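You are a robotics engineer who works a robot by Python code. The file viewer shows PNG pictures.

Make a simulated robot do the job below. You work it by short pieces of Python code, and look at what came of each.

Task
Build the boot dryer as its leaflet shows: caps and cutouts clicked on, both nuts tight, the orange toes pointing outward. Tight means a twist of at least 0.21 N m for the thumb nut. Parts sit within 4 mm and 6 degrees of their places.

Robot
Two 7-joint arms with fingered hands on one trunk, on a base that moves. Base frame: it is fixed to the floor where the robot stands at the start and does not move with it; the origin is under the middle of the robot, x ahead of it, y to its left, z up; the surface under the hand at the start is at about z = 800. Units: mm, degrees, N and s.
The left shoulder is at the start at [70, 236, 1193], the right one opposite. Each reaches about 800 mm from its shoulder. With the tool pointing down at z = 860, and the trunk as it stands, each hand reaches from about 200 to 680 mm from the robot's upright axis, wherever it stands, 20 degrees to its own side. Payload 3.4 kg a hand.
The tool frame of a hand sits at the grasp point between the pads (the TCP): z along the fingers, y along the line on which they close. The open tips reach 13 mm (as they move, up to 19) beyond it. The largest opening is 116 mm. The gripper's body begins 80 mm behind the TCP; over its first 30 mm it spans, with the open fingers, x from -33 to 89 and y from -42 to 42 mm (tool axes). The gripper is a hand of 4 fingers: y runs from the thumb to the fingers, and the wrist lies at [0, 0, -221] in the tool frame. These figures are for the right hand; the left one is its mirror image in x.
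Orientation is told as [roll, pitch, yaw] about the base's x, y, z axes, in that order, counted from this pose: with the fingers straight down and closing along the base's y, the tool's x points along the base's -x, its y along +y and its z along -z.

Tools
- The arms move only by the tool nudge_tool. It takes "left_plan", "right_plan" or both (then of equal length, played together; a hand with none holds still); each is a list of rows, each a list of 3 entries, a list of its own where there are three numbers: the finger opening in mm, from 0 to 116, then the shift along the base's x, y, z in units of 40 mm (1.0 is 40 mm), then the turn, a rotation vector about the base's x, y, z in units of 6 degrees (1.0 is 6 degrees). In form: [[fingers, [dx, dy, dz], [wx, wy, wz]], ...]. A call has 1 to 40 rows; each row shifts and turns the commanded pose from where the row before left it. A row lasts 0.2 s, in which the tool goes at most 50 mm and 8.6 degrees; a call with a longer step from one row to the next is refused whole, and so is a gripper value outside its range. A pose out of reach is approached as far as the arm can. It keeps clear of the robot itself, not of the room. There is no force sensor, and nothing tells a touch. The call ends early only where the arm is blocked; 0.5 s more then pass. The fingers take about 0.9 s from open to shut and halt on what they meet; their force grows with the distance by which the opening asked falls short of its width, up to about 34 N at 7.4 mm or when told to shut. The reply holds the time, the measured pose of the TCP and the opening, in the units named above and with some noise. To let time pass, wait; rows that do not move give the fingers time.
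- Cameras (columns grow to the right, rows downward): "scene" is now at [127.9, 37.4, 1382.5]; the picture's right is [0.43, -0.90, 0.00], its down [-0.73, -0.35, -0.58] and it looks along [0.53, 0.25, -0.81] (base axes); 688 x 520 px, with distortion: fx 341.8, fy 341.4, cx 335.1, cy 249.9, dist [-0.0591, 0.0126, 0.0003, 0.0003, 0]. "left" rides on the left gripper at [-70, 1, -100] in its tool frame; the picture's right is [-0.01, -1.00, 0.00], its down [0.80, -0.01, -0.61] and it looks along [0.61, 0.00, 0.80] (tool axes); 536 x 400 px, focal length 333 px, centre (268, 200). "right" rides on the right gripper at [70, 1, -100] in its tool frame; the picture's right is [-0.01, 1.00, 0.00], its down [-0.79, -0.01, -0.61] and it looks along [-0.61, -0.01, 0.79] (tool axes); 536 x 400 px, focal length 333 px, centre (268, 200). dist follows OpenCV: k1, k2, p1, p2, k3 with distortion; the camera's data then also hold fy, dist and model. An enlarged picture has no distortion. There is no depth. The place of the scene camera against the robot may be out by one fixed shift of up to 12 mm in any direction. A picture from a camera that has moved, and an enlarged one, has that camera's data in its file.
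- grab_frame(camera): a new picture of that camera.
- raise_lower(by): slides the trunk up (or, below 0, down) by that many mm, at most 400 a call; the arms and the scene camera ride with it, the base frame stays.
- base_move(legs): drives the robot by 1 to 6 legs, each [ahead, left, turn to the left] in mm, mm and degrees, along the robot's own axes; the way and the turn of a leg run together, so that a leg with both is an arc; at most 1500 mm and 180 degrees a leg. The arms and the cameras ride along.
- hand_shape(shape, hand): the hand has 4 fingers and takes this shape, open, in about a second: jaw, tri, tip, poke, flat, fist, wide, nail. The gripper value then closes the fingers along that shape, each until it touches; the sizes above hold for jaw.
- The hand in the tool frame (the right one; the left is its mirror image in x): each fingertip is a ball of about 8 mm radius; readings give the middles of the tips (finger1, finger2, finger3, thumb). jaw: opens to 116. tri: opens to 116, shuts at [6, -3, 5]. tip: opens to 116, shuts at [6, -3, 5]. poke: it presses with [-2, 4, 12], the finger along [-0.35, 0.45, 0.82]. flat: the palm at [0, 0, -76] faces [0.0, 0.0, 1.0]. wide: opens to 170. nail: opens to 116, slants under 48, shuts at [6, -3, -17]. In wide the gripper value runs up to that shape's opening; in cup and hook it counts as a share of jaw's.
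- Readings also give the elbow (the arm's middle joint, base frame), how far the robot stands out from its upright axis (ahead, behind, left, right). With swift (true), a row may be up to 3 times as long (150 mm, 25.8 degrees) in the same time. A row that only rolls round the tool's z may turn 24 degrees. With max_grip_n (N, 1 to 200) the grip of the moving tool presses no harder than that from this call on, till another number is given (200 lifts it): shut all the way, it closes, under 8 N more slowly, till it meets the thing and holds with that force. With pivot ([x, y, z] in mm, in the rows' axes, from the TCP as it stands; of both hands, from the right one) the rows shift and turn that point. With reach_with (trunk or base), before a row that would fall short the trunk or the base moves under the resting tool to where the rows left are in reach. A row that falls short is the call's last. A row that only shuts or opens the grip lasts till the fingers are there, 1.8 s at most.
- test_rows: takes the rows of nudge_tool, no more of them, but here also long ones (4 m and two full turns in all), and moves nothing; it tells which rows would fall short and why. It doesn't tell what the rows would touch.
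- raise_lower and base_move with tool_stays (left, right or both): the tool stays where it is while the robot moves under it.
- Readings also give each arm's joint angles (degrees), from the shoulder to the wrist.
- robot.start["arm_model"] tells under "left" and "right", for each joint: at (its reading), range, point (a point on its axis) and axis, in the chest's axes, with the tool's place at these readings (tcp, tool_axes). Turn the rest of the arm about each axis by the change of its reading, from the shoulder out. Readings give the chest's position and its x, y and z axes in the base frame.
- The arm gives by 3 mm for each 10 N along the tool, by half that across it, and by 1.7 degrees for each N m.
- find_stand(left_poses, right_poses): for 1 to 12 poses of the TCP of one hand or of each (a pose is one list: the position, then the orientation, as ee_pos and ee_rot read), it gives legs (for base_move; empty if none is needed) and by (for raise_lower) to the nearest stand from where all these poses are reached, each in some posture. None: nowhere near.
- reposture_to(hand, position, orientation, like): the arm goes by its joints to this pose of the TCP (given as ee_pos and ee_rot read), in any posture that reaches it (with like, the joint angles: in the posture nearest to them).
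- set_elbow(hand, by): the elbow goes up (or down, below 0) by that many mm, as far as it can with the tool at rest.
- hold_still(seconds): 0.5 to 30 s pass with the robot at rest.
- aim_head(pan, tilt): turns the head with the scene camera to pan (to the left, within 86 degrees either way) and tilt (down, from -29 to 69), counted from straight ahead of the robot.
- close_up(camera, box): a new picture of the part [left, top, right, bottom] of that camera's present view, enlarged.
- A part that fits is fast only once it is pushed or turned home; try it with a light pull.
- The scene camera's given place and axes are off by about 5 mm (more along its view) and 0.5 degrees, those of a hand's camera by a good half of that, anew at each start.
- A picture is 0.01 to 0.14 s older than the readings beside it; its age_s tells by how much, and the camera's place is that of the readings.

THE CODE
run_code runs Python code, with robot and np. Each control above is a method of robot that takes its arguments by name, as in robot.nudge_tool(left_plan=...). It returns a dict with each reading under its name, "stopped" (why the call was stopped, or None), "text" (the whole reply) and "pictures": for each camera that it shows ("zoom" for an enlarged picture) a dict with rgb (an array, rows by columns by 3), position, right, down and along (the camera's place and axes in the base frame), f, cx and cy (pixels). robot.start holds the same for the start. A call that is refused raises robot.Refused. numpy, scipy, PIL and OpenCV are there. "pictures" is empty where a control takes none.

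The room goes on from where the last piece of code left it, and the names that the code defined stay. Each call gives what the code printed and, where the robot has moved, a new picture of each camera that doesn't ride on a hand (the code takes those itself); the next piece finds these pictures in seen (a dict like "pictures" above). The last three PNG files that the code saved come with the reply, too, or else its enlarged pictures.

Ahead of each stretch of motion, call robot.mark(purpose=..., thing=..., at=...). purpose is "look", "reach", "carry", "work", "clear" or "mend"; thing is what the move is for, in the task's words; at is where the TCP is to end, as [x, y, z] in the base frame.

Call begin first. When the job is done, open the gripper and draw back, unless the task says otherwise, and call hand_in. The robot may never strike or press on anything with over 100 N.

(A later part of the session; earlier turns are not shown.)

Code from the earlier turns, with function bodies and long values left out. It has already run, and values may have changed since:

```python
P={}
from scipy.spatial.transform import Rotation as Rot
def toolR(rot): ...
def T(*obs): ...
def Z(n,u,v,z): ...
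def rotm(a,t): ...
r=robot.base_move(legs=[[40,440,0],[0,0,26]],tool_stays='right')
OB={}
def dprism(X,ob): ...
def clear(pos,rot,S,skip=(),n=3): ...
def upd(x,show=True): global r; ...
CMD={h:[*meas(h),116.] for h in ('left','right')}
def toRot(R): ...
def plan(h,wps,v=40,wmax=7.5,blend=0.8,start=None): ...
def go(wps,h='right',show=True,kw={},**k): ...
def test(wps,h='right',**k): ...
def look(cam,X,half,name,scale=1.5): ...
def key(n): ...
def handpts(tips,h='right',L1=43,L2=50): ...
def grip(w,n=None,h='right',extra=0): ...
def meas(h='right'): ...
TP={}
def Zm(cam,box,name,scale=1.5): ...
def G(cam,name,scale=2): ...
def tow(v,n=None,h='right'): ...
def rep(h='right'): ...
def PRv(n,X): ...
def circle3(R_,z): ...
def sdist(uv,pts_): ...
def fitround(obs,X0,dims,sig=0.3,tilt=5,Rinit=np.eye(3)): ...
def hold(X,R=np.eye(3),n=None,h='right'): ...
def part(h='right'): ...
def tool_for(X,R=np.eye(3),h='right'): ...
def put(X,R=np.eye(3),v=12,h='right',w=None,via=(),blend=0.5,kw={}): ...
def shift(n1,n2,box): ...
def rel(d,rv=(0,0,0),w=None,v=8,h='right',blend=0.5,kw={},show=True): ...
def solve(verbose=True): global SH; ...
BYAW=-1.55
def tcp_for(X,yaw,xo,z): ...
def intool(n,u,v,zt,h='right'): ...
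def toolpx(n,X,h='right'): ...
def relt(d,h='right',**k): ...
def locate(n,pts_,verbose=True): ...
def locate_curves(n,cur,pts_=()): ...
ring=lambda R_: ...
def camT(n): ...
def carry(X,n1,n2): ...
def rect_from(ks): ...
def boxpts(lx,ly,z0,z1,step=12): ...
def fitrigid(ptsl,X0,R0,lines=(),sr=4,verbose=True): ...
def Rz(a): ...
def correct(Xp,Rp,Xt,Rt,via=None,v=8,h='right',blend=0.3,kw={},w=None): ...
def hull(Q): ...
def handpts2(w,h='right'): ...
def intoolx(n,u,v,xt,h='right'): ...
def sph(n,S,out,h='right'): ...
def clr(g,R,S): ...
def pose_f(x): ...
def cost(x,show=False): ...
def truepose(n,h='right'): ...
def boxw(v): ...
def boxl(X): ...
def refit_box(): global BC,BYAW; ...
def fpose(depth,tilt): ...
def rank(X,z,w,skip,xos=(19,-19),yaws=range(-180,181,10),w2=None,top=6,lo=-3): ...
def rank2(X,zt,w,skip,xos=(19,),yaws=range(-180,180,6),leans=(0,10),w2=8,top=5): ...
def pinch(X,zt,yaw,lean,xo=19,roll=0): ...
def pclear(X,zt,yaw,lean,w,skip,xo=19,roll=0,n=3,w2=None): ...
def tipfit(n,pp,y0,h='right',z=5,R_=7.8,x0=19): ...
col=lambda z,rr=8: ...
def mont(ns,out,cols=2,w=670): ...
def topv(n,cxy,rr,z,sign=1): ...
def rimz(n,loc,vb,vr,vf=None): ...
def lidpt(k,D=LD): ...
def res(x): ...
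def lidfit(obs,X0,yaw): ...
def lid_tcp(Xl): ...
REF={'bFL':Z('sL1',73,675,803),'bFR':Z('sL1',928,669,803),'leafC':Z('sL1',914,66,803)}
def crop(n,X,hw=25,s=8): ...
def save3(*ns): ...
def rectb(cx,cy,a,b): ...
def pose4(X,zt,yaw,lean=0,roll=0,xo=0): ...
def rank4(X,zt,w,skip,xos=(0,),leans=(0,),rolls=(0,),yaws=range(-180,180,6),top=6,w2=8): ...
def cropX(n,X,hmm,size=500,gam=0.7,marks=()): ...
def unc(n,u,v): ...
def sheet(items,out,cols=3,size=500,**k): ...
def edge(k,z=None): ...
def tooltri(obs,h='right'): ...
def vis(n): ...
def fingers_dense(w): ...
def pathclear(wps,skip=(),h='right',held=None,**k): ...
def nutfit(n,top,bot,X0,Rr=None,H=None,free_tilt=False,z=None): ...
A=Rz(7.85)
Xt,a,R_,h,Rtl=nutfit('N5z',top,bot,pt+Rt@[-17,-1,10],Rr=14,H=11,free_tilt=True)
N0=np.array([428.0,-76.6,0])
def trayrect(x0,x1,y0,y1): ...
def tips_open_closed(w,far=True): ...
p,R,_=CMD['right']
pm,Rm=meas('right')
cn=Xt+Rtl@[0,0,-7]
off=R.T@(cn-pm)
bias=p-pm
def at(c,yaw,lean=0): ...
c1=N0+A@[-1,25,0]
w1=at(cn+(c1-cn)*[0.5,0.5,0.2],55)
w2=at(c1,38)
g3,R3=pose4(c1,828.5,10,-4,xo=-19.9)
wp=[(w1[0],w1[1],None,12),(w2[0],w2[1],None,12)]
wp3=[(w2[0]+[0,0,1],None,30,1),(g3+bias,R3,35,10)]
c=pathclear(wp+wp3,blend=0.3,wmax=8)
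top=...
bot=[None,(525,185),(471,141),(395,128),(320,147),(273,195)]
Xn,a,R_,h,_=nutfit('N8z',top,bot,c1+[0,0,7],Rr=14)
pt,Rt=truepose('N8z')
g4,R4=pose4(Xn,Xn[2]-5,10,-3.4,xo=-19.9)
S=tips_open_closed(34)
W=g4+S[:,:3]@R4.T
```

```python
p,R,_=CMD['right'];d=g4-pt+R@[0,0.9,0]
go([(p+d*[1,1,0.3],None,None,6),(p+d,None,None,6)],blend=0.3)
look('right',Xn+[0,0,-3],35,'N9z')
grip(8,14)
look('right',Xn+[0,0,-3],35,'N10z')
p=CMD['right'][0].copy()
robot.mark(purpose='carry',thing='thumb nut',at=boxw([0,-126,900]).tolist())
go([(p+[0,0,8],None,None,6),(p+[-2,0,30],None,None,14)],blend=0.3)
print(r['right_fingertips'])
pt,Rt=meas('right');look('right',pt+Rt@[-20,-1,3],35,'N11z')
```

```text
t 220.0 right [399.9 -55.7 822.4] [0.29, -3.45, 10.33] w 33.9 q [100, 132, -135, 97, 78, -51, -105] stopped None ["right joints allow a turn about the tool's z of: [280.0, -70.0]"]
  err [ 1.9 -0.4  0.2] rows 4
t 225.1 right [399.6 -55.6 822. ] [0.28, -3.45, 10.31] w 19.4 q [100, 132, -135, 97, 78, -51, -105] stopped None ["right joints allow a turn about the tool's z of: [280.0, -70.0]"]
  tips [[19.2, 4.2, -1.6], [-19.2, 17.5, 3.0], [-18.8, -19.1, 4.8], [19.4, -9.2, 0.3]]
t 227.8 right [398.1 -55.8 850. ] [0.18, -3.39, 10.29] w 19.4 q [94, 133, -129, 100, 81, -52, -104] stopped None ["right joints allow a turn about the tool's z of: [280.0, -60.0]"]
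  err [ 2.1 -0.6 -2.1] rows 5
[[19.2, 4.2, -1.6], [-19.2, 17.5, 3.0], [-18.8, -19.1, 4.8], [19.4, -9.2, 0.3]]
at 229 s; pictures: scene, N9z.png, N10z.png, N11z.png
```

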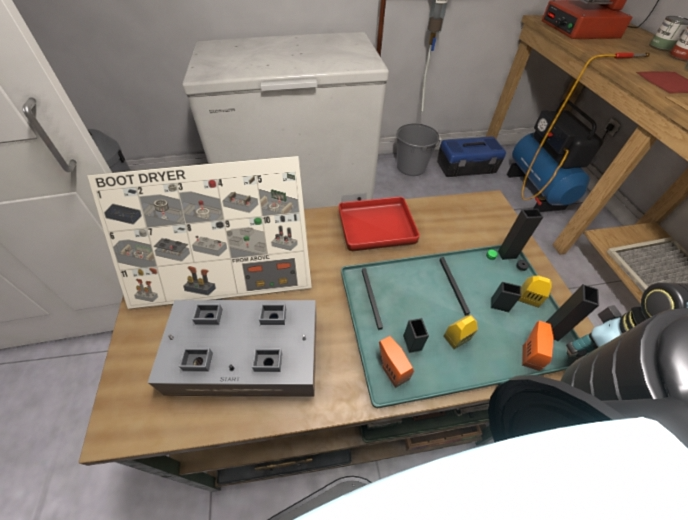

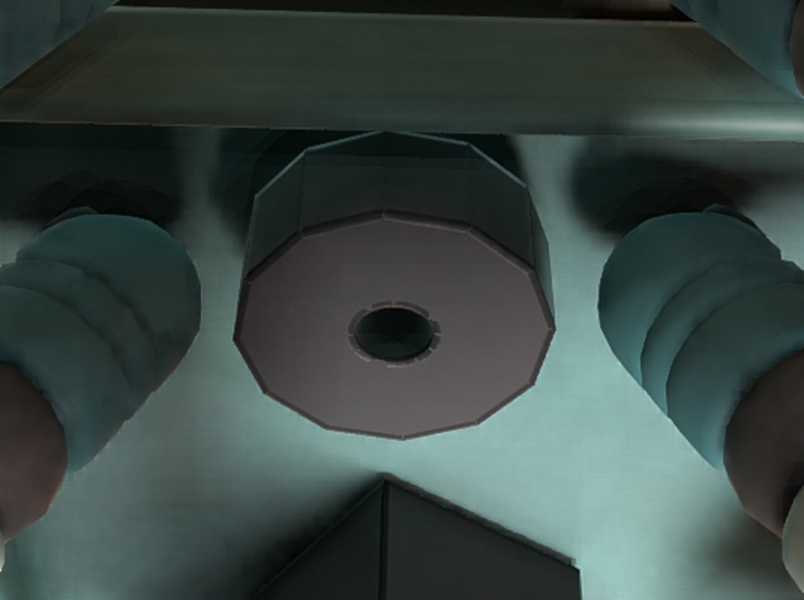

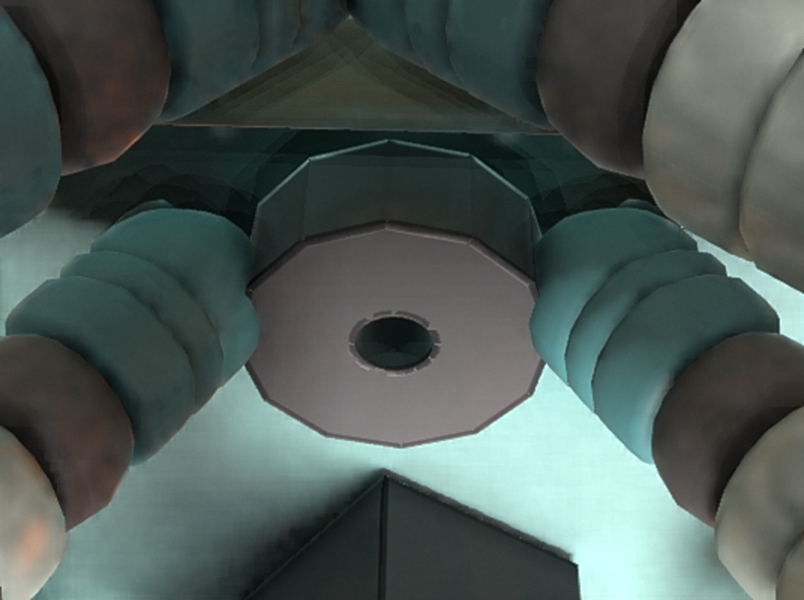

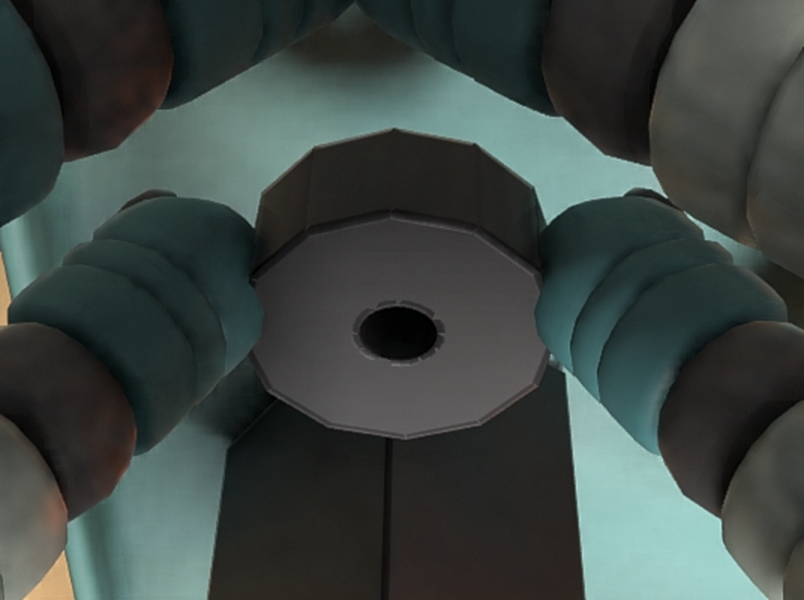

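```python
top=[None,(536,268),(478,227),(393,211),(310,229),(255,271),None,(269,393),(327,427),(404,438),(482,423),(538,387)]
bot=[None,(534,188),(474,143),(393,129),(314,147),(262,193)]
Xn,a,R_,h,Rn=nutfit('N11z',top,bot,pt+Rt@[-20,-1,0],Rr=14,H=11,free_tilt=True)
pt,Rt=truepose('N11z');NUT=(Rt.T@(Xn-pt),Rt.T@Rn);print(NUT[0],np.round(NUT[1][:,2],3))
locate('sB1',[('sB1',REF['bFL'],105,680),('sB1',REF['bFR'],917,676),('sB1',REF['leafC'],904,104),('sB1',boxw([0,126,888]),146,358),('sB1',boxw([0,-126,888]),862,354),('sB1',boxw([-58,0,887]),475,517)])
oS=[('sB1','lidBL',175,168),('sB1','lidBR',923,166),('sB1','lidFL',21,613),('sB1','lidFR',908,611),('sB1','sFR_FL',587,523),('sB1','sFR_FR',735,522),('sB1','sFR_BR',741,421),('sB1','sFR_BL',602,421),('sB1','sFL_FL',193,523),('sB1','sFL_FR',341,523),('sB1','sFL_BL',225,422),('sB1','sFL_BR',363,422),('sB1','sBL_FL',268,268),('sB1','sBL_FR',401,268),('sB1','sBL_BL',295,187),('sB1','sBL_BR',421,186),('sB1','sBR_FL',627,268),('sB1','sBR_FR',759,268),('sB1','sBR_BR',765,185),('sB1','sBR_BL',638,186)]
XL,RL=lidfit(oS,boxw([0,0,876]),BYAW);print(boxl(XL))
def lidw(k): return XL+RL@(lidpt(k) if isinstance(k,str) else np.array(k,float))
```

```text
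nut [420.61, -53.08, 849.77, 101.32, 14.0, 14.0, -0.16, -1.25] cost 13.5
[-22.6  -1.3   1.6] [-0.  0. -1.]
cam sB1 [-0.15, 0.16, 0.26, -0.04, 0.03, -0.03] res [2.1, 0.7, -0.3, -0.3, 0.4, 0.9, 0.3, -1.0, -0.6, -1.1, -1.1, 1.2]
pos [455.1, 614.72, 875.17] rot vs nominal [0.39, 0.01, -0.05] sd [0.49, 0.32, 0.92, 0.28, 0.29, 0.12] res [1, -2, 0, 0, 0, 1, 0, 0, 1, -1, -3, 0, 1, -1, 1, 0, 1, 0, -2, 0, -1, 0, 1, -1, 1, 2, -1, 2, -1, -1, 0, 0, -1, 2, -2, 1, 1, 0, 1, 0]
[  0.2   0.2 875.2]
at 229 s; pictures: none, as the robot has not moved
```

```python
p,R,_=CMD['right']
NO=np.array([-21.5,-1.3,0.3])     # nut top in the tool frame
def nutpose(top,yaw,lean=-3.0):
    Rg=toolR([0,0,yaw])@rotm([0,1,0],np.radians(lean));return np.array(top)-Rg@NO,Rg
SR=boxw([0,-126,888]);SL=boxw([0,126,888])
e,Re=nutpose(SR+[0,0,15+12],165)
wp=[([385,-52,925],None,None,25),([378,-10,978],[0,-3,35],None,35),([430,300,965],nutpose(SR,120)[1],None),(e+[0,-10,25],Re,None,30),(e,None,None,12)]
held=np.column_stack([np.vstack([circle3(14,0)[::6],circle3(14,15)[::6]])+NO,np.zeros(2*len(circle3(14,0)[::6]))])
test(wp,v=45,wmax=8.2);print(pathclear(wp,v=45,wmax=8.2,held=held))
rows,end,Y=plan('right',wp,v=45,wmax=8.2)
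x=robot.test_rows(right_plan=rows);print(x['text'])
```

```text
28 every row is in reach
right fingertips at the last pose, as now bent (base frame): [[490.0, 473.0, 913.0], [450.0, 469.0, 910.0], [459.0, 505.0, 909.0], [494.0, 486.0, 912.0]]
[(14.5, 'studR', 27), (15.4, 't1', 0), (21.9, 'rimF', 0), (23.3, 'boxlid', 27)]
every row is in reach
right fingertips at the last pose, as now bent (base frame): [[490.0, 473.0, 913.0], [450.0, 469.0, 910.0], [459.0, 505.0, 909.0], [494.0, 486.0, 912.0]]
at 232 s; pictures: scene
```

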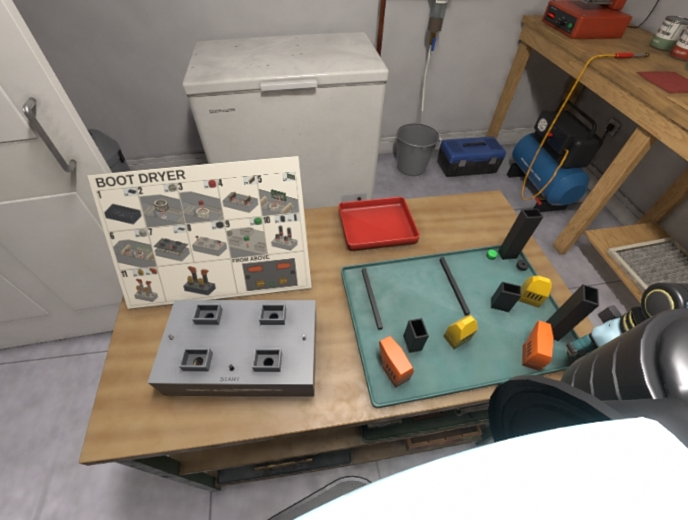

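```python
go(wp,v=45,wmax=8.2)
print([l for l in r['text'].split('\n') if 'allow' in l],r['right_fingertips'])
G('right','N12')
pt,Rt=meas('right');look('right',pt+Rt@[-20,-1,8],38,'N12z')
look('scene',SR+[0,0,10],60,'sN12')
```

```text
t 240.5 right [473.  482.  913.2] [0.19, -2.44, 165.12] w 19.4 q [70, 44, -93, 108, 74, -78, -164] stopped None ["right joints allow a turn about the tool's z of: [360.0, -10.0]"]
  err [ 1.   0.2 -0.9] rows 28
["right joints allow a turn about the tool's z of: [360.0, -10.0]"] [[19.2, 4.2, -1.6], [-19.2, 17.5, 3.0], [-19.6, -18.7, 4.1], [19.4, -9.2, 0.3]]
at 244 s; pictures: scene, N12.png, N12z.png, sN12.png
```

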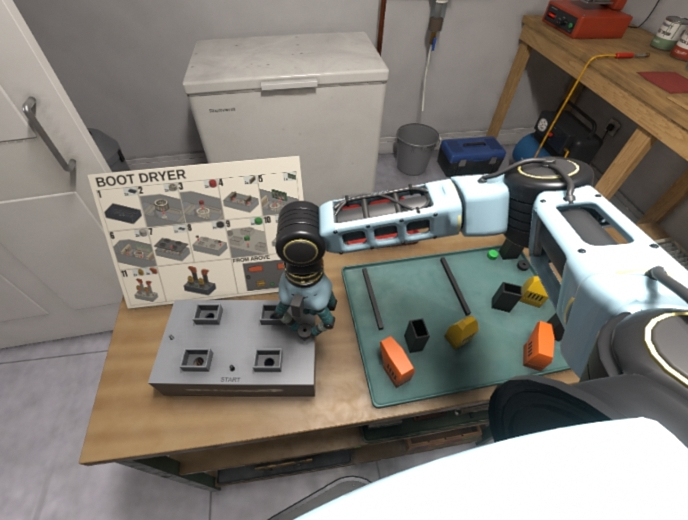

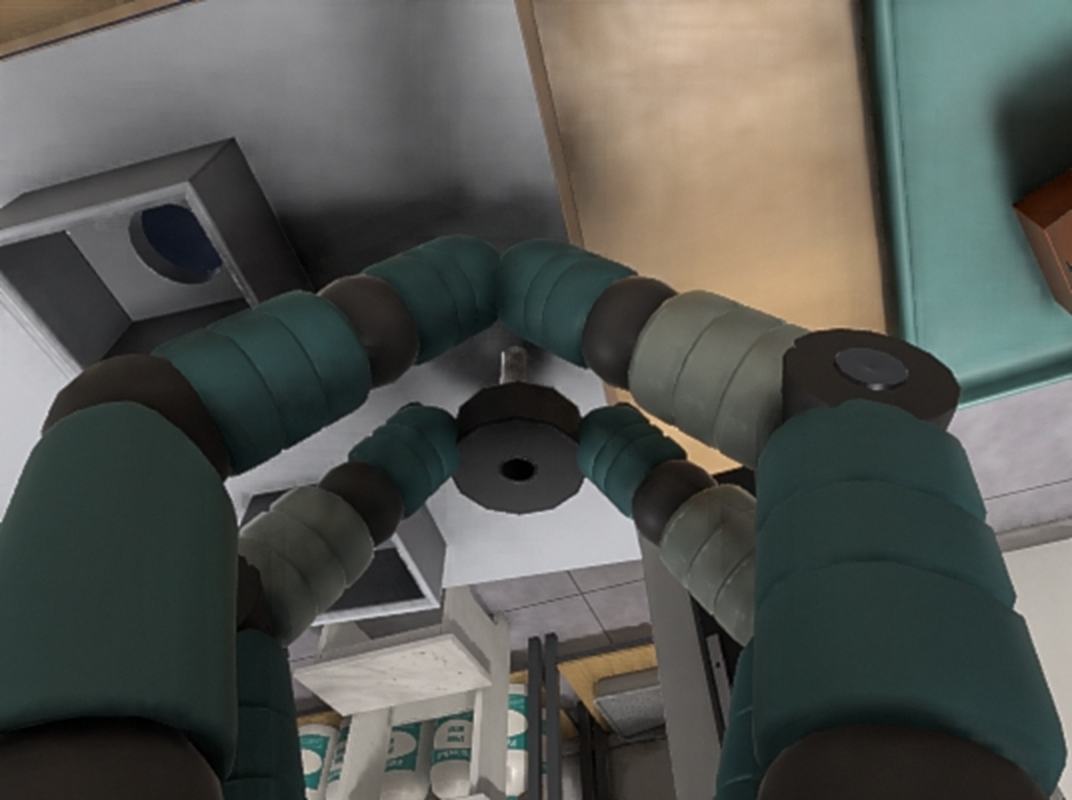

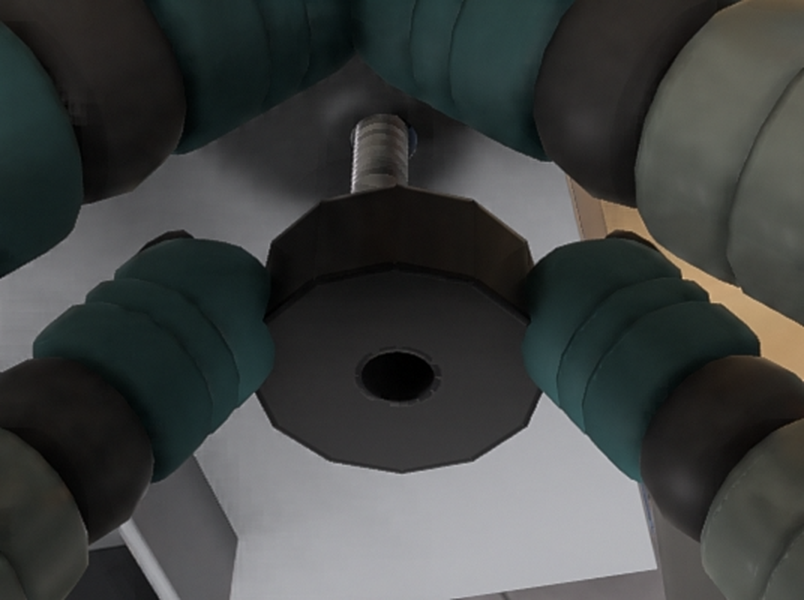

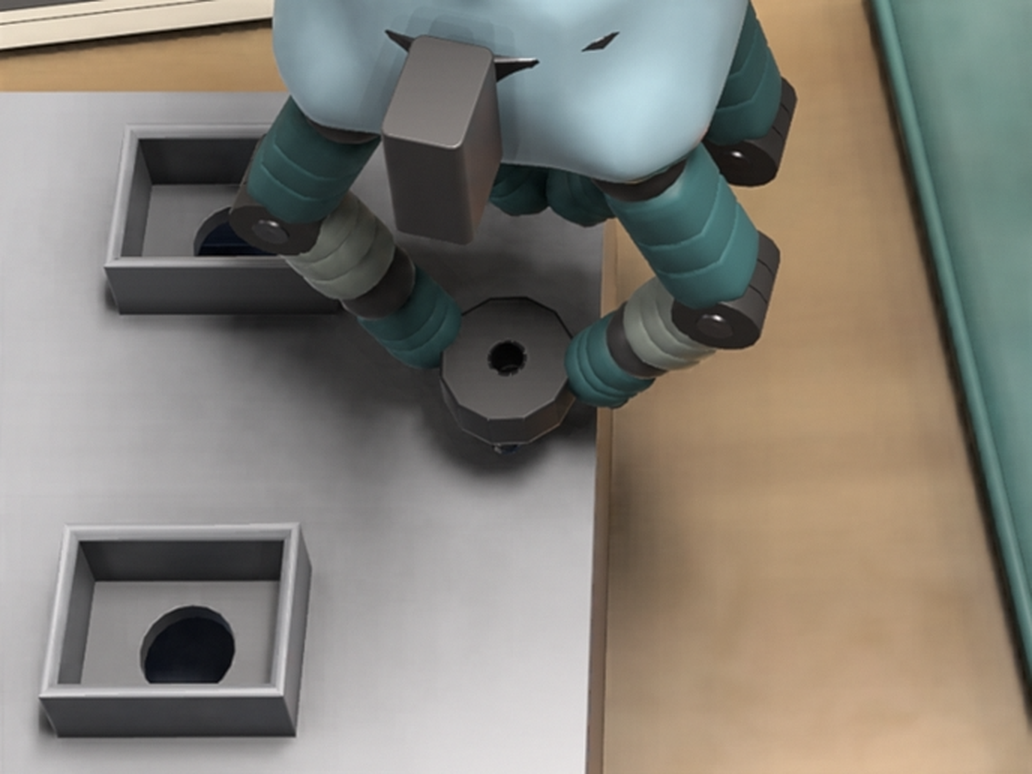

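```python
locate('sN12',[('sN12',lidw(k),u,v) for k,u,v in (('sFR_FL',39,696),('sFR_FR',284,695),('sFR_BR',299,523),('sFR_BL',65,526),('sBR_FL',105,265),('sBR_BL',125,125),('sFR_FR0',296,737),('sFR_FL0',57,737))])
Zm('right',[0,50,170,190],'N12a',1.2);Zm('right',[130,230,340,330],'N12b',1.2)
```

```text
cam sN12 [0.12, 0.18, 0.21, -0.02, 0.02, -0.04] res [0.3, 0.2, -0.7, 0.6, 1.1, 0.5, 0.1, -2.1, -1.4, 2.4, -0.0, -0.2, -0.6, -0.9, 1.2, -0.2]
at 247 s; pictures: N12a.png, N12b.png
```

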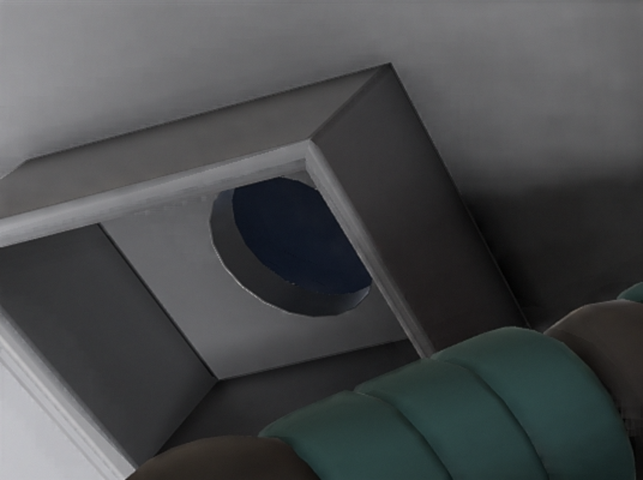

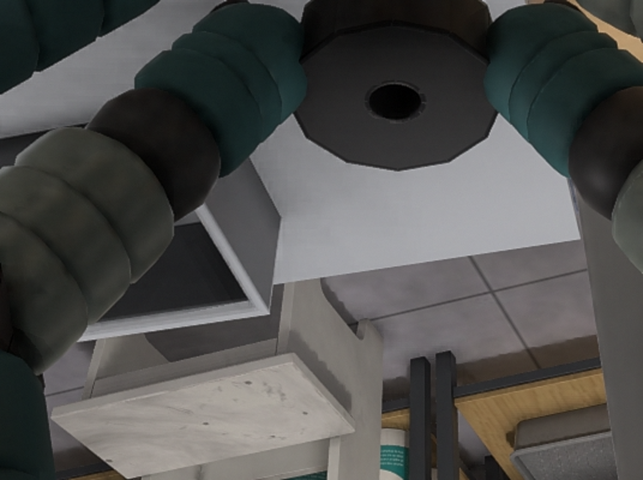

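```python
print([np.round(P[n]['position'],1).tolist() for n in ('N12','N12z','N12a','N12b')])
locate('N12z',[('N12a',lidw('sBR_BR'),310,139),('N12a',lidw('sBR_BR0'),390,63),('N12a',lidw('sBR_BL0'),28,158),('N12b',lidw('sFR_FR'),270,316),('N12b',lidw('sFR_FR0'),282,217),('N12z',lidw('lidFR'),657,569),('N12z',lidw('holeR'),384,138)])
Xn,e_=T(('N12z',398,376),('sN12',507,357));print(boxl(Xn),e_)
print('stud',boxl(Z('N12z',380,180,885)),boxl(Z('N12z',382,140,876)))
top=[None,None,(478,277),(397,262),(319,279),None,None,(273,426),(328,461),(402,473),(476,461),(529,424)]
bot=[None,(529,244),(474,199),(402,185),(325,200),(272,244)]
Xf,a,R_,h,Rn=nutfit('N12z',top,bot,Xn,Rr=14,free_tilt=True,z=Xn[2]);print(boxl(Xf))
Xf2,a,R_,h,Rn2=nutfit('N12z',top,bot,Xn,free_tilt=True,z=Xn[2]);print(boxl(Xf2))
pt,Rt=truepose('N12z');print(Rt.T@(Xn-pt))
topS=[(575,343),(556,313),(525,297),(490,298),(460,316),None,(442,376),(460,404),(492,419),(527,417),(557,399),None]
botS=[None,None,None,None,None,None,(441,401),(459,429),(490,444),(525,442),(555,425)]
nutfit('sN12',topS,botS,Xn,free_tilt=True,z=Xn[2])
```

```text
[[544.4, 462.8, 1010.4], [543.6, 461.2, 1010.3], [543.6, 461.2, 1010.3], [543.6, 461.2, 1010.3]]
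cam N12z [1.1, -2.12, 1.15, 0.04, -0.12, -0.01] res [3.5, -1.9, 1.0, -0.4, -2.9, 3.7, 0.2, -3.5, -0.7, 1.3, 0.3, -0.8, -1.2, 1.6]
[   0.1 -128.3  911.7] [0.2, 0.2]
stud [   2.6 -126.4  885. ] [   1.3 -126.1  876. ]
nut [451.7, 486.2, 911.73, 254.68, 14.0, 10.41, -0.23, -1.06] cost 7.0
[   0.1 -128.4  911.7]
nut [451.71, 486.19, 911.73, 254.68, 13.95, 10.44, -0.16, -0.9] cost 6.8
[   0.2 -128.4  911.7]
[-22.5  -1.2   0.1]
nut [451.44, 485.78, 911.73, 287.17, 13.83, 11.06, 4.91, 0.79] cost 4.8
at 247 s; pictures: none, as the robot has not moved
```

```python
p,R,_=CMD['right'];d=Rz(BYAW)@[0.3,2.3,0]
go([(p+d+[0,0,-5],None,None,4),(p+d+[0,0,-12],None,None,3)],blend=0.3)
def nutlook(tag,S):
    pt,Rt=meas('right');look('right',pt+Rt@[-20,-1,8],38,tag+'z');look('scene',S+[0,0,10],60,'s'+tag)
Zm('right',[0,50,170,190],'N13a',1.2)
nutlook('N13',SR)
```

```text
t 250.5 right [474.7 484.4 901.4] [0.25, -2.47, 165.03] w 19.4 q [69, 43, -94, 106, 72, -77, -165] stopped None ["right joints allow a turn about the tool's z of: [360.0, -10.0]"]
  err [ 2.2  0.4 -0.9] rows 5
at 254 s; pictures: scene, N13a.png, N13z.png, sN13.png
```

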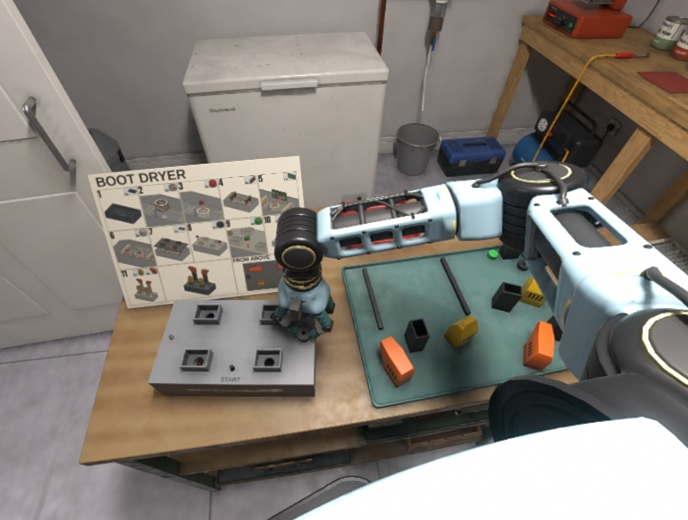

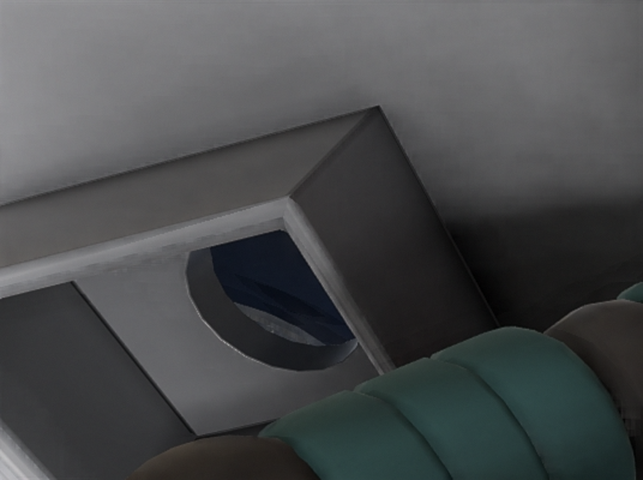

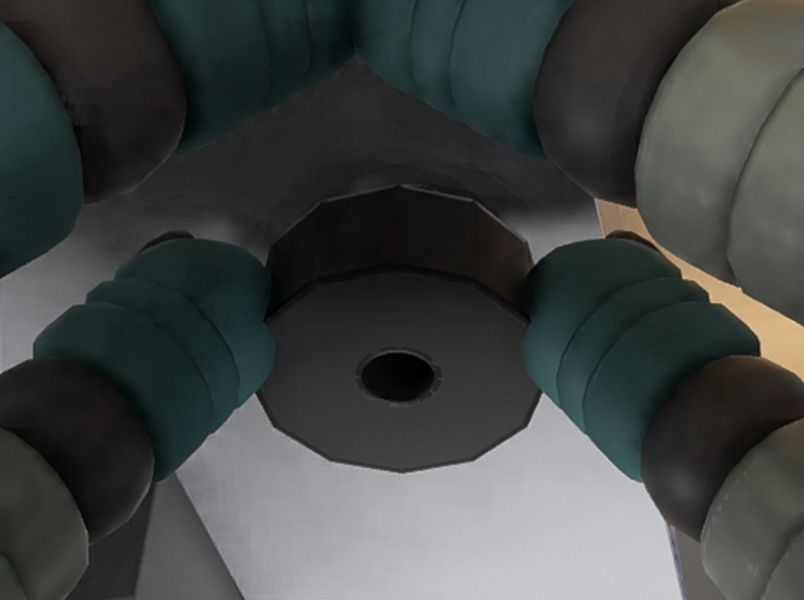

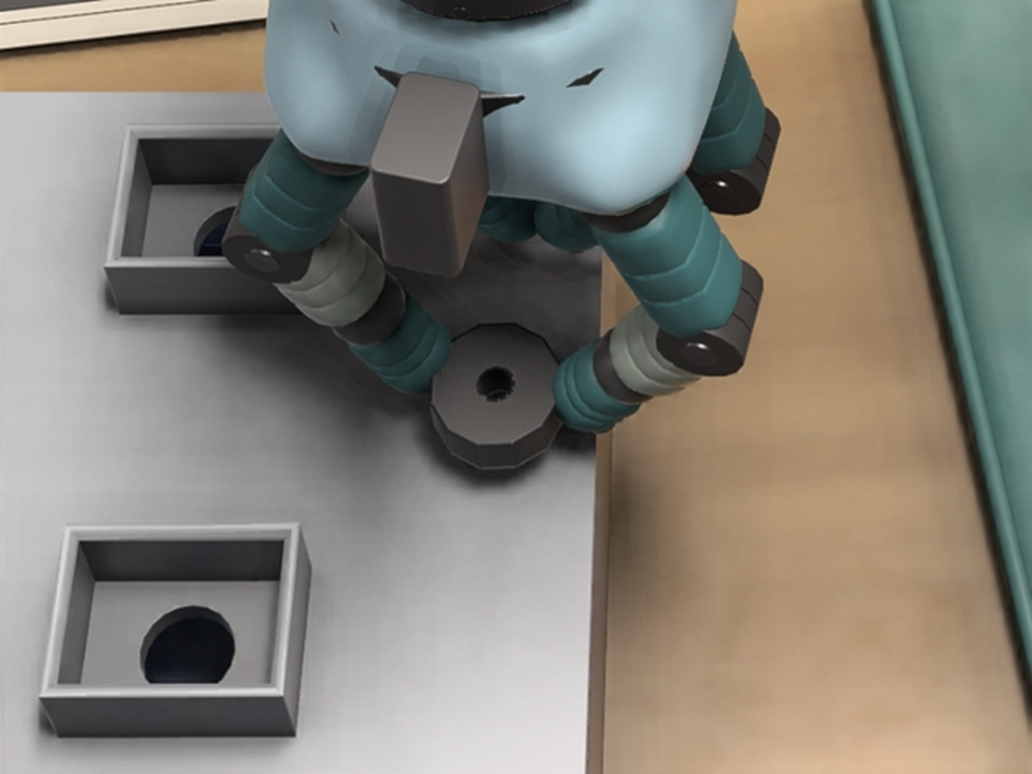

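```python
SPTS=lambda n:[(n,lidw(k),u,v) for k,u,v in (('sFR_FL',39,696),('sFR_FR',284,695),('sFR_BR',299,523),('sFR_BL',65,526),('sBR_FL',105,265),('sBR_BL',125,125))]
locate('sN13',SPTS('sN13'));print([boxl(Z('sN13',496,383,z)) for z in (899,900,901)])
rel([0,0,-6],v=2.5,blend=0.3)
Zm('right',[0,50,170,190],'N14a',1.2)
nutlook('N14',SR)
```

```text
cam sN13 [0.17, 0.13, 0.06, -0.03, 0.03, -0.03] res [0.5, -0.1, -0.6, 0.2, 1.2, 0.3, 0.2, -2.3, -1.4, 2.3, -0.0, -0.3]
[array([   0.5, -125.5,  899. ]), array([   0. , -125.6,  900. ]), array([  -0.5, -125.6,  901. ])]
t 256.9 right [474.5 483.4 894.9] [0.28, -2.53, 165.12] w 20.0 q [69, 43, -94, 105, 72, -76, -165] stopped None ["right joints allow a turn about the tool's z of: [360.0, -10.0]"]
  err [ 2.1 -0.6 -1.4] rows 4
at 260 s; pictures: scene, N14a.png, N14z.png, sN14.png
```

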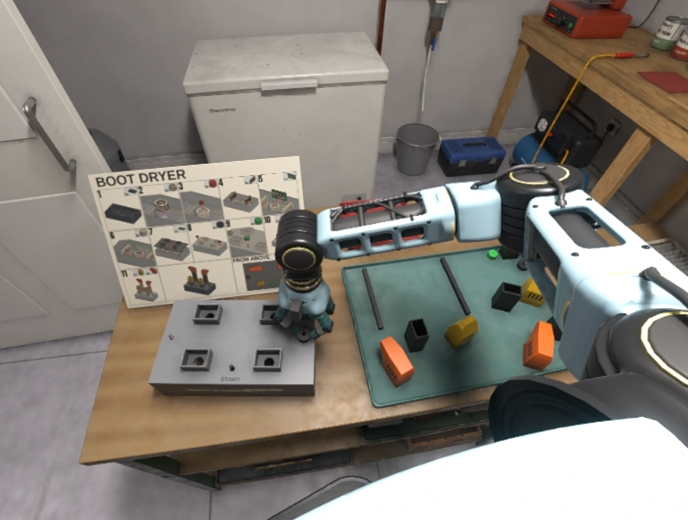

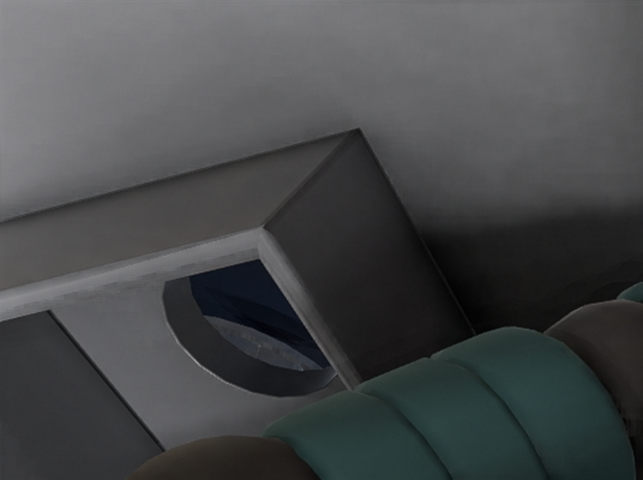

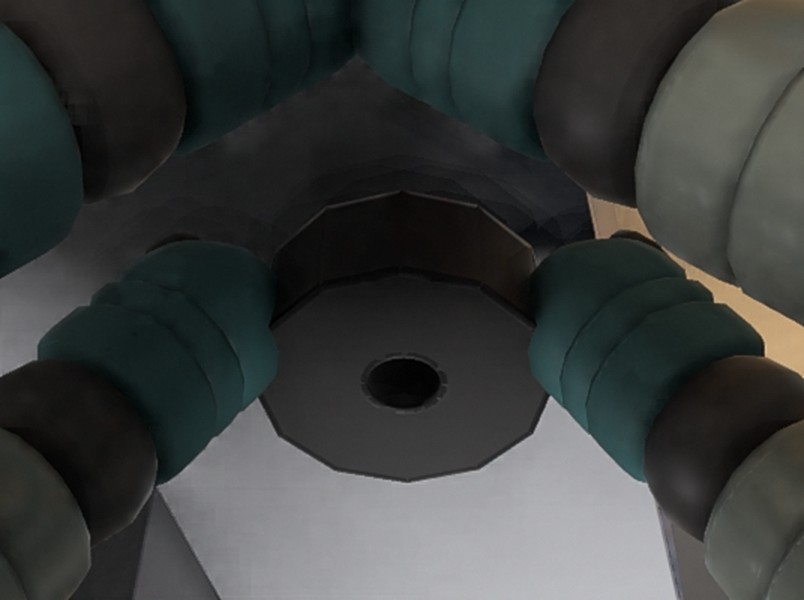

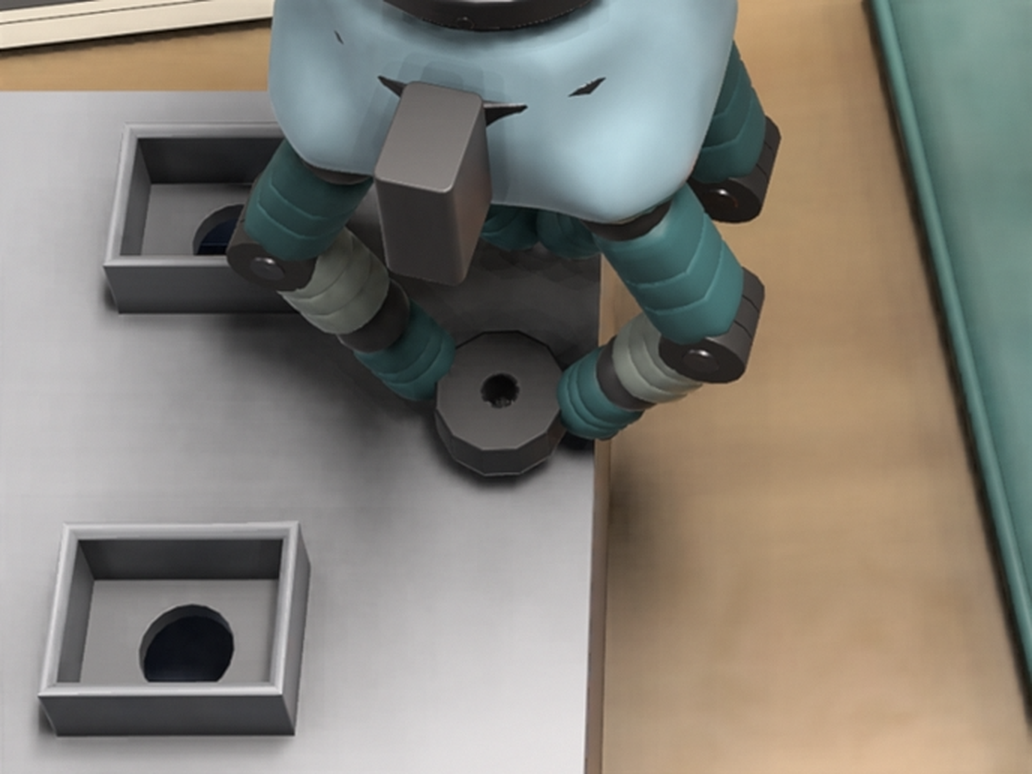

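```python
locate('sN14',[(n,X_,u-1,v-1.3) for n,X_,u,v in SPTS('sN14')]);print([boxl(Z('sN14',500,390.5,z)) for z in (894,895,896,897)])
locate('N14a',[('N14a',lidw('sBR_BR'),262,227),('N14a',lidw('sBR_BR0'),358,128)])
locate('N13a',[('N13a',lidw('sBR_BR'),289,197),('N13a',lidw('sBR_BR0'),378,106)])
for a_,b_ in (('N13a','N13z'),('N14a','N14z')): print(key(a_),key(b_),truepose(a_)[0])
top=[None,None,(483,283),(400,268),(322,285),None,None,(278,433),(334,470),(409,482),(481,469),(534,431)]
bot=[None,(532,249),(478,205),(403,191),(327,207),(276,251)]
Xf,a,R_,h,Rn=nutfit('N14z',top,bot,Xn,Rr=14,H=10.42,free_tilt=True);pt,Rt=truepose('N14z');print(boxl(Xf),Rt.T@(Xf-pt))
print(boxl(T(('N14z',404,384),('sN14',500,390.5))[0]))
```

```text
cam sN14 [0.15, 0.12, 0.18, -0.03, 0.03, -0.02] res [0.5, -0.2, -0.7, 0.1, 1.1, 0.2, 0.3, -2.3, -1.3, 2.5, 0.1, 0.1]
[array([   1. , -126.2,  894. ]), array([   0.5, -126.3,  895. ]), array([   0. , -126.4,  896. ]), array([  -0.5, -126.5,  897. ])]
cam N14a [1.52, -1.48, 1.36, 0.01, 0.02, 0.01] res [1.2, -0.9, -1.1, 0.8]
cam N13a [2.8, -1.87, 1.25, 0.01, 0.03, 0.01] res [1.5, -1.2, -1.3, 1.1]
('right', 545.7, 465.3, 998.2) ('right', 545.5, 465.3, 998.1) [474.  481.6 898.8]
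('right', 546.0, 464.4, 991.8) ('right', 546.0, 464.4, 991.8) [474.3 481.9 892.8]
nut [452.6, 488.45, 894.3, 255.42, 14.0, 14.0, -0.13, -0.1] cost 4.3
[   1.  -126.1  894.3] [-22.7  -0.8  -0.5]
[   0.8 -126.1  894.4]
at 260 s; pictures: none, as the robot has not moved
```

```python
def turnrows(deg,dz,piv,step=8.3,w=None,h='right',ease=True):
    p,R,w0=CMD[h];w=w0 if w is None else w;c=p+R@np.array(piv,float)
    n=int(np.ceil(abs(deg)/step))+(1 if ease else 0);wt=np.ones(n)
    if ease and n>2: wt[0]=wt[-1]=0.5
    s=np.concatenate([[0],np.cumsum(wt)/wt.sum()]);Pp=[c+Rz(deg*t)@(p-c)+[0,0,dz*t] for t in s]
    rows=[[float(w),[float(x) for x in (Pp[i+1]-Pp[i])/40],[0,0,float(deg*(s[i+1]-s[i])/6)]] for i in range(n)]
    return rows,[Pp[-1],Rz(deg)@R,w],[(Pp[i],Rz(deg*s[i])@R) for i in range(n+1)]
def turn(deg,dz,piv,kw={},h='right',**k):
    rows,end,_=turnrows(deg,dz,piv,h=h,**k);upd(robot.nudge_tool(**{h+'_plan':rows},**kw),False);CMD[h]=end;rep(h);print('  err',meas(h)[0]-end[0],'yaw err',round(float(Rot.from_matrix(meas(h)[1]@end[1].T).as_rotvec(degrees=True)[2]),2),r[h+'_fingertips'])
rows,end,poses=turnrows(-195,-3,[-22.6,-0.9,0])
S=handpts([(19,5,0),(-19,18,4),(-19,-19,4),(19,-9,0)])
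bias=CMD['right'][0]-truepose('N14z')[0]
print([(int(toRot(R_)[2]),clear(p_-bias,toRot(R_),S,skip=('studR','boxlid'),n=1)[0][0]) for p_,R_ in poses])
print(robot.test_rows(right_plan=rows)['text'])
```

```text
[(165, 14.5), (160, 13.5), (152, 12.6), (144, 12.9), (136, 14.6), (128, 17.3), (120, 20.4), (112, 23.7), (104, 27.4), (95, 31.1), (87, 34.2), (79, 30.3), (71, 26.4), (63, 22.7), (55, 19.0), (47, 15.6), (39, 13.1), (30, 11.7), (22, 11.9), (14, 13.5), (6, 14.9), (-1, 10.5), (-9, 5.9), (-17, 2.7), (-25, -1.6), (-30, -3.3)]
every row is in reach
right fingertips at the last pose, as now bent (base frame): [[418.0, 516.0, 892.0], [458.0, 509.0, 889.0], [440.0, 478.0, 889.0], [412.0, 504.0, 891.0]]
at 262 s; pictures: scene
```

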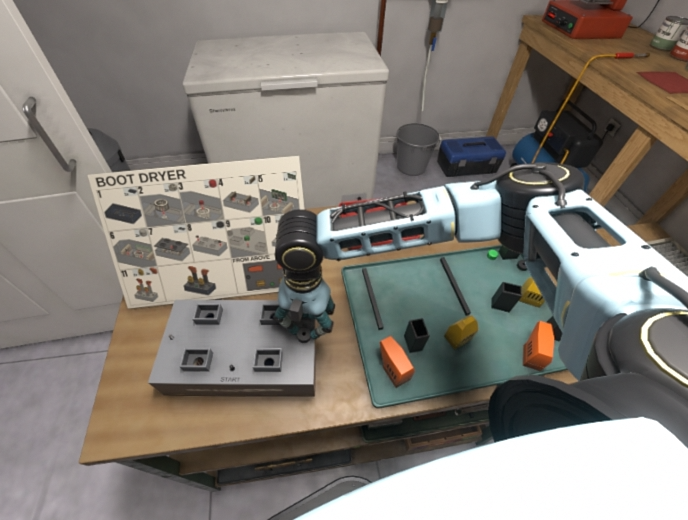

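```python
robot.mark(purpose='work',thing='thumb nut',at=turnrows(-155,-3,[-22.6,-0.9,0])[1][0].tolist())
turn(-155,-3,[-22.6,-0.9,0])
G('right','N15');nutlook('N15',SR)
```

```text
t 267.0 right [428.4 486.  892. ] [-0.11, -2.43, 10.12] w 20.0 q [52, 41, -80, 116, 55, -87, -2] stopped None ["right joints allow a turn about the tool's z of: [230.0, -180.0]"]
  err [-0.2 -1.8 -1.1] yaw err 0.1 [[19.2, 4.2, -1.6], [-19.3, 17.6, 4.4], [-18.1, -19.0, 3.8], [19.4, -9.2, 0.3]]
at 271 s; pictures: scene, N15.png, N15z.png, sN15.png
```

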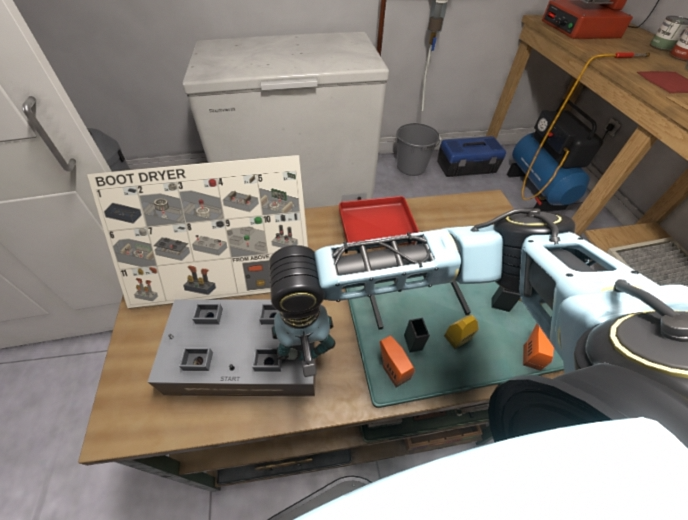

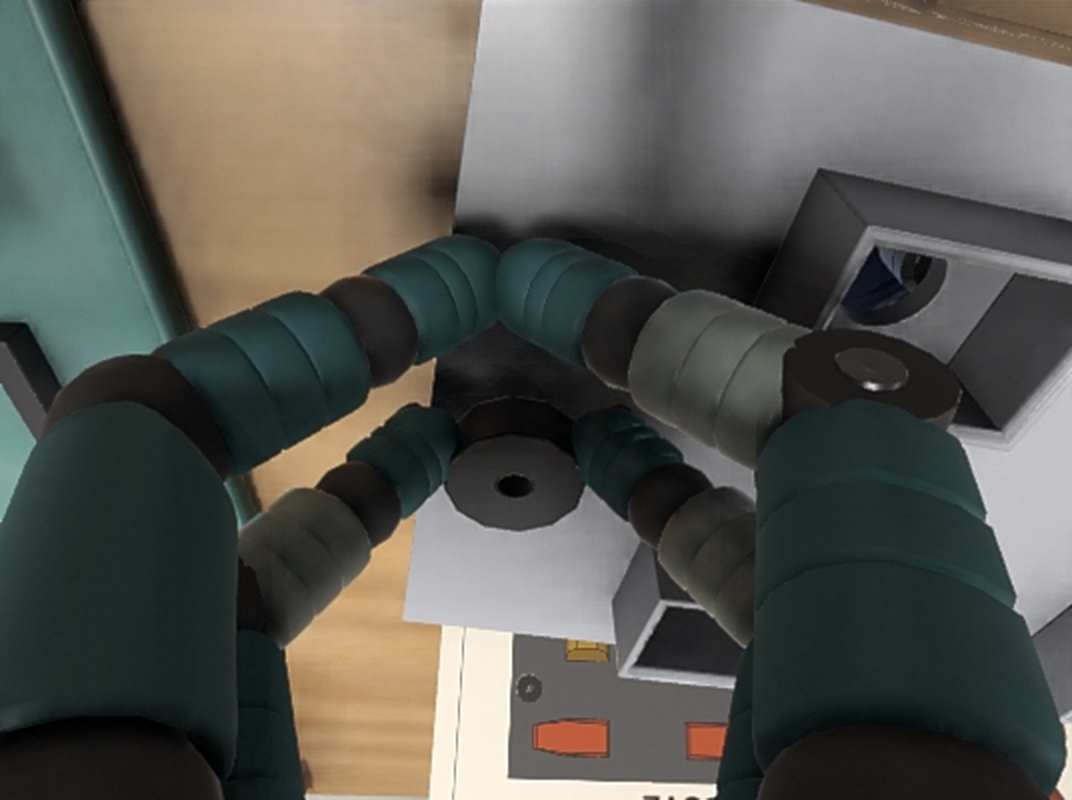

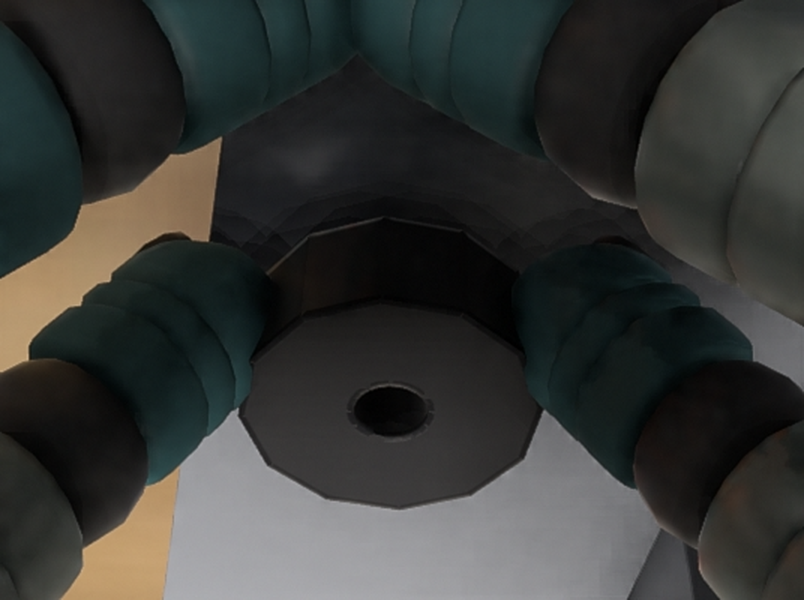

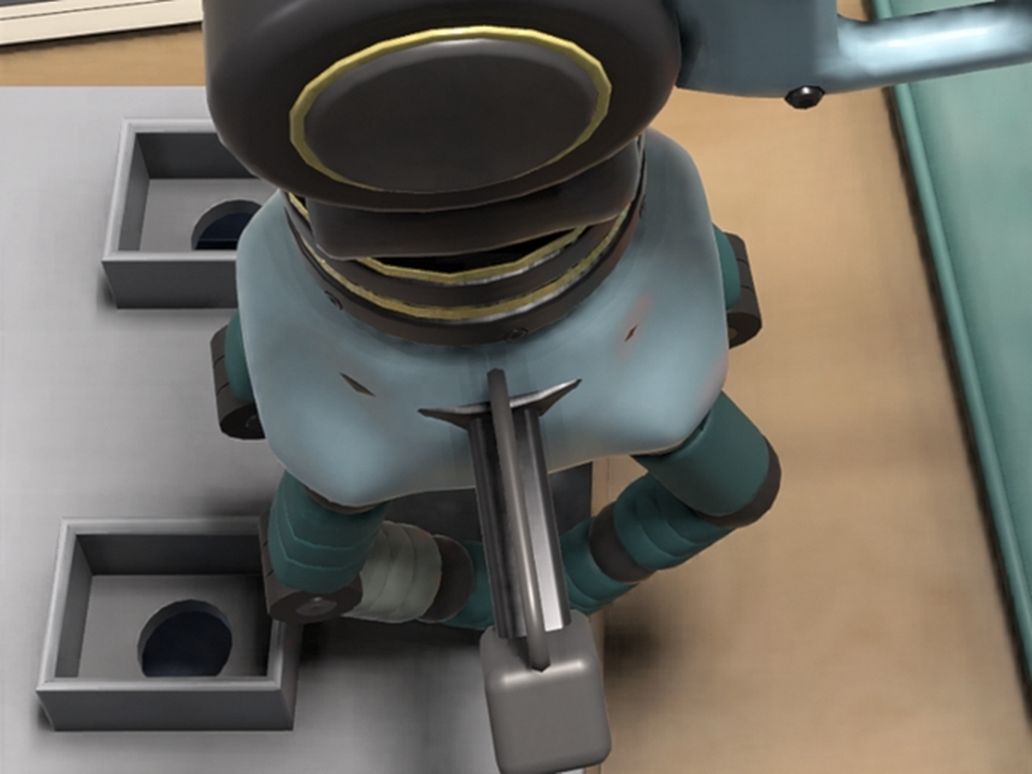

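```python
Zm('right',[370,60,536,240],'N15a',1.5);Zm('right',[180,250,380,360],'N15b',1.5)
```

```text
at 274 s; pictures: N15a.png, N15b.png
```

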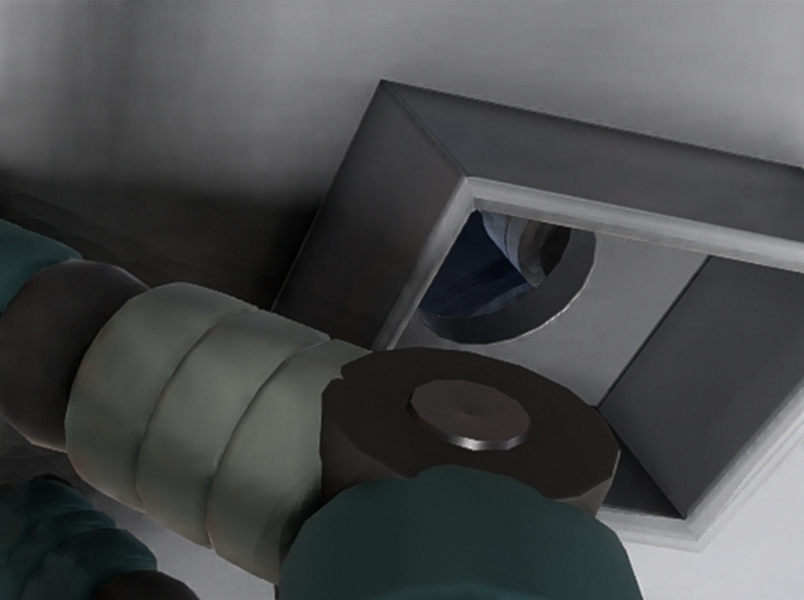

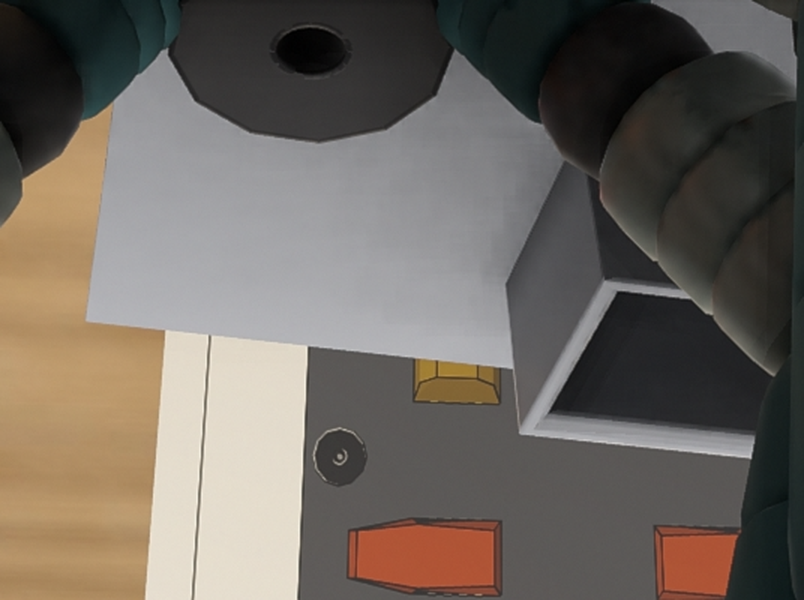

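```python
def same(ref,*ns):
    for n in ns: P[n]=dict(P[n]);P[n]['position']=P[ref]['position'];TP[n]=TP[ref]
print([np.round(P[n]['position'],1).tolist() for n in ('N15z','N15a','N15b')]);same('N15z','N15a','N15b')
locate('N15z',[('N15a',lidw('sFR_FR'),466,177),('N15a',lidw('sFR_FR0'),382,79),('N15a',lidw('sFR_BL'),703,553),('N15b',lidw('lidBR'),86,321),('N15b',lidw('sBR_BR'),520,434),('N15b',lidw('sBR_BR0'),507,283),('N15b',lidw('sBR_FR'),605,279)])
top=[(544,404),(520,351),(463,311),(384,299),(305,318),(252,361),(239,415),(266,466),(326,499),(400,509),(474,494),(527,457)]
bot=[None,(517,273),(463,231),(385,218),(307,235),None]
Xf,a,R_,h,Rn=nutfit('N15z',top,bot,Xn,Rr=14,H=10.42,free_tilt=True);pt,Rt=truepose('N15z');print(boxl(Xf),Rt.T@(Xf-pt),pt)
print([boxl(Z('N15z',391,411,z)) for z in (891,892,893,894,895)])
```

```text
[[355.5, 473.8, 989.2], [355.5, 473.8, 989.2], [355.5, 473.8, 989.2]]
cam N15z [0.42, -1.21, 1.68, -0.06, -0.1, -0.04] res [0.0, -1.4, 1.4, 0.8, -1.8, -0.2, 0.4, 1.2, -0.1, -1.8, -0.5, 2.7, 0.2, -0.2]
nut [452.65, 488.55, 893.71, 101.82, 14.0, 14.0, -1.08, 0.04] cost 13.0
[   1.  -126.   893.7] [-24.3  -2.   -2.6] [428.5 486.2 890.1]
[array([   4. , -125.6,  891. ]), array([   2.9, -125.8,  892. ]), array([   1.9, -126. ,  893. ]), array([   0.8, -126.1,  894. ]), array([  -0.2, -126.3,  895. ])]
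at 274 s; pictures: none, as the robot has not moved
```

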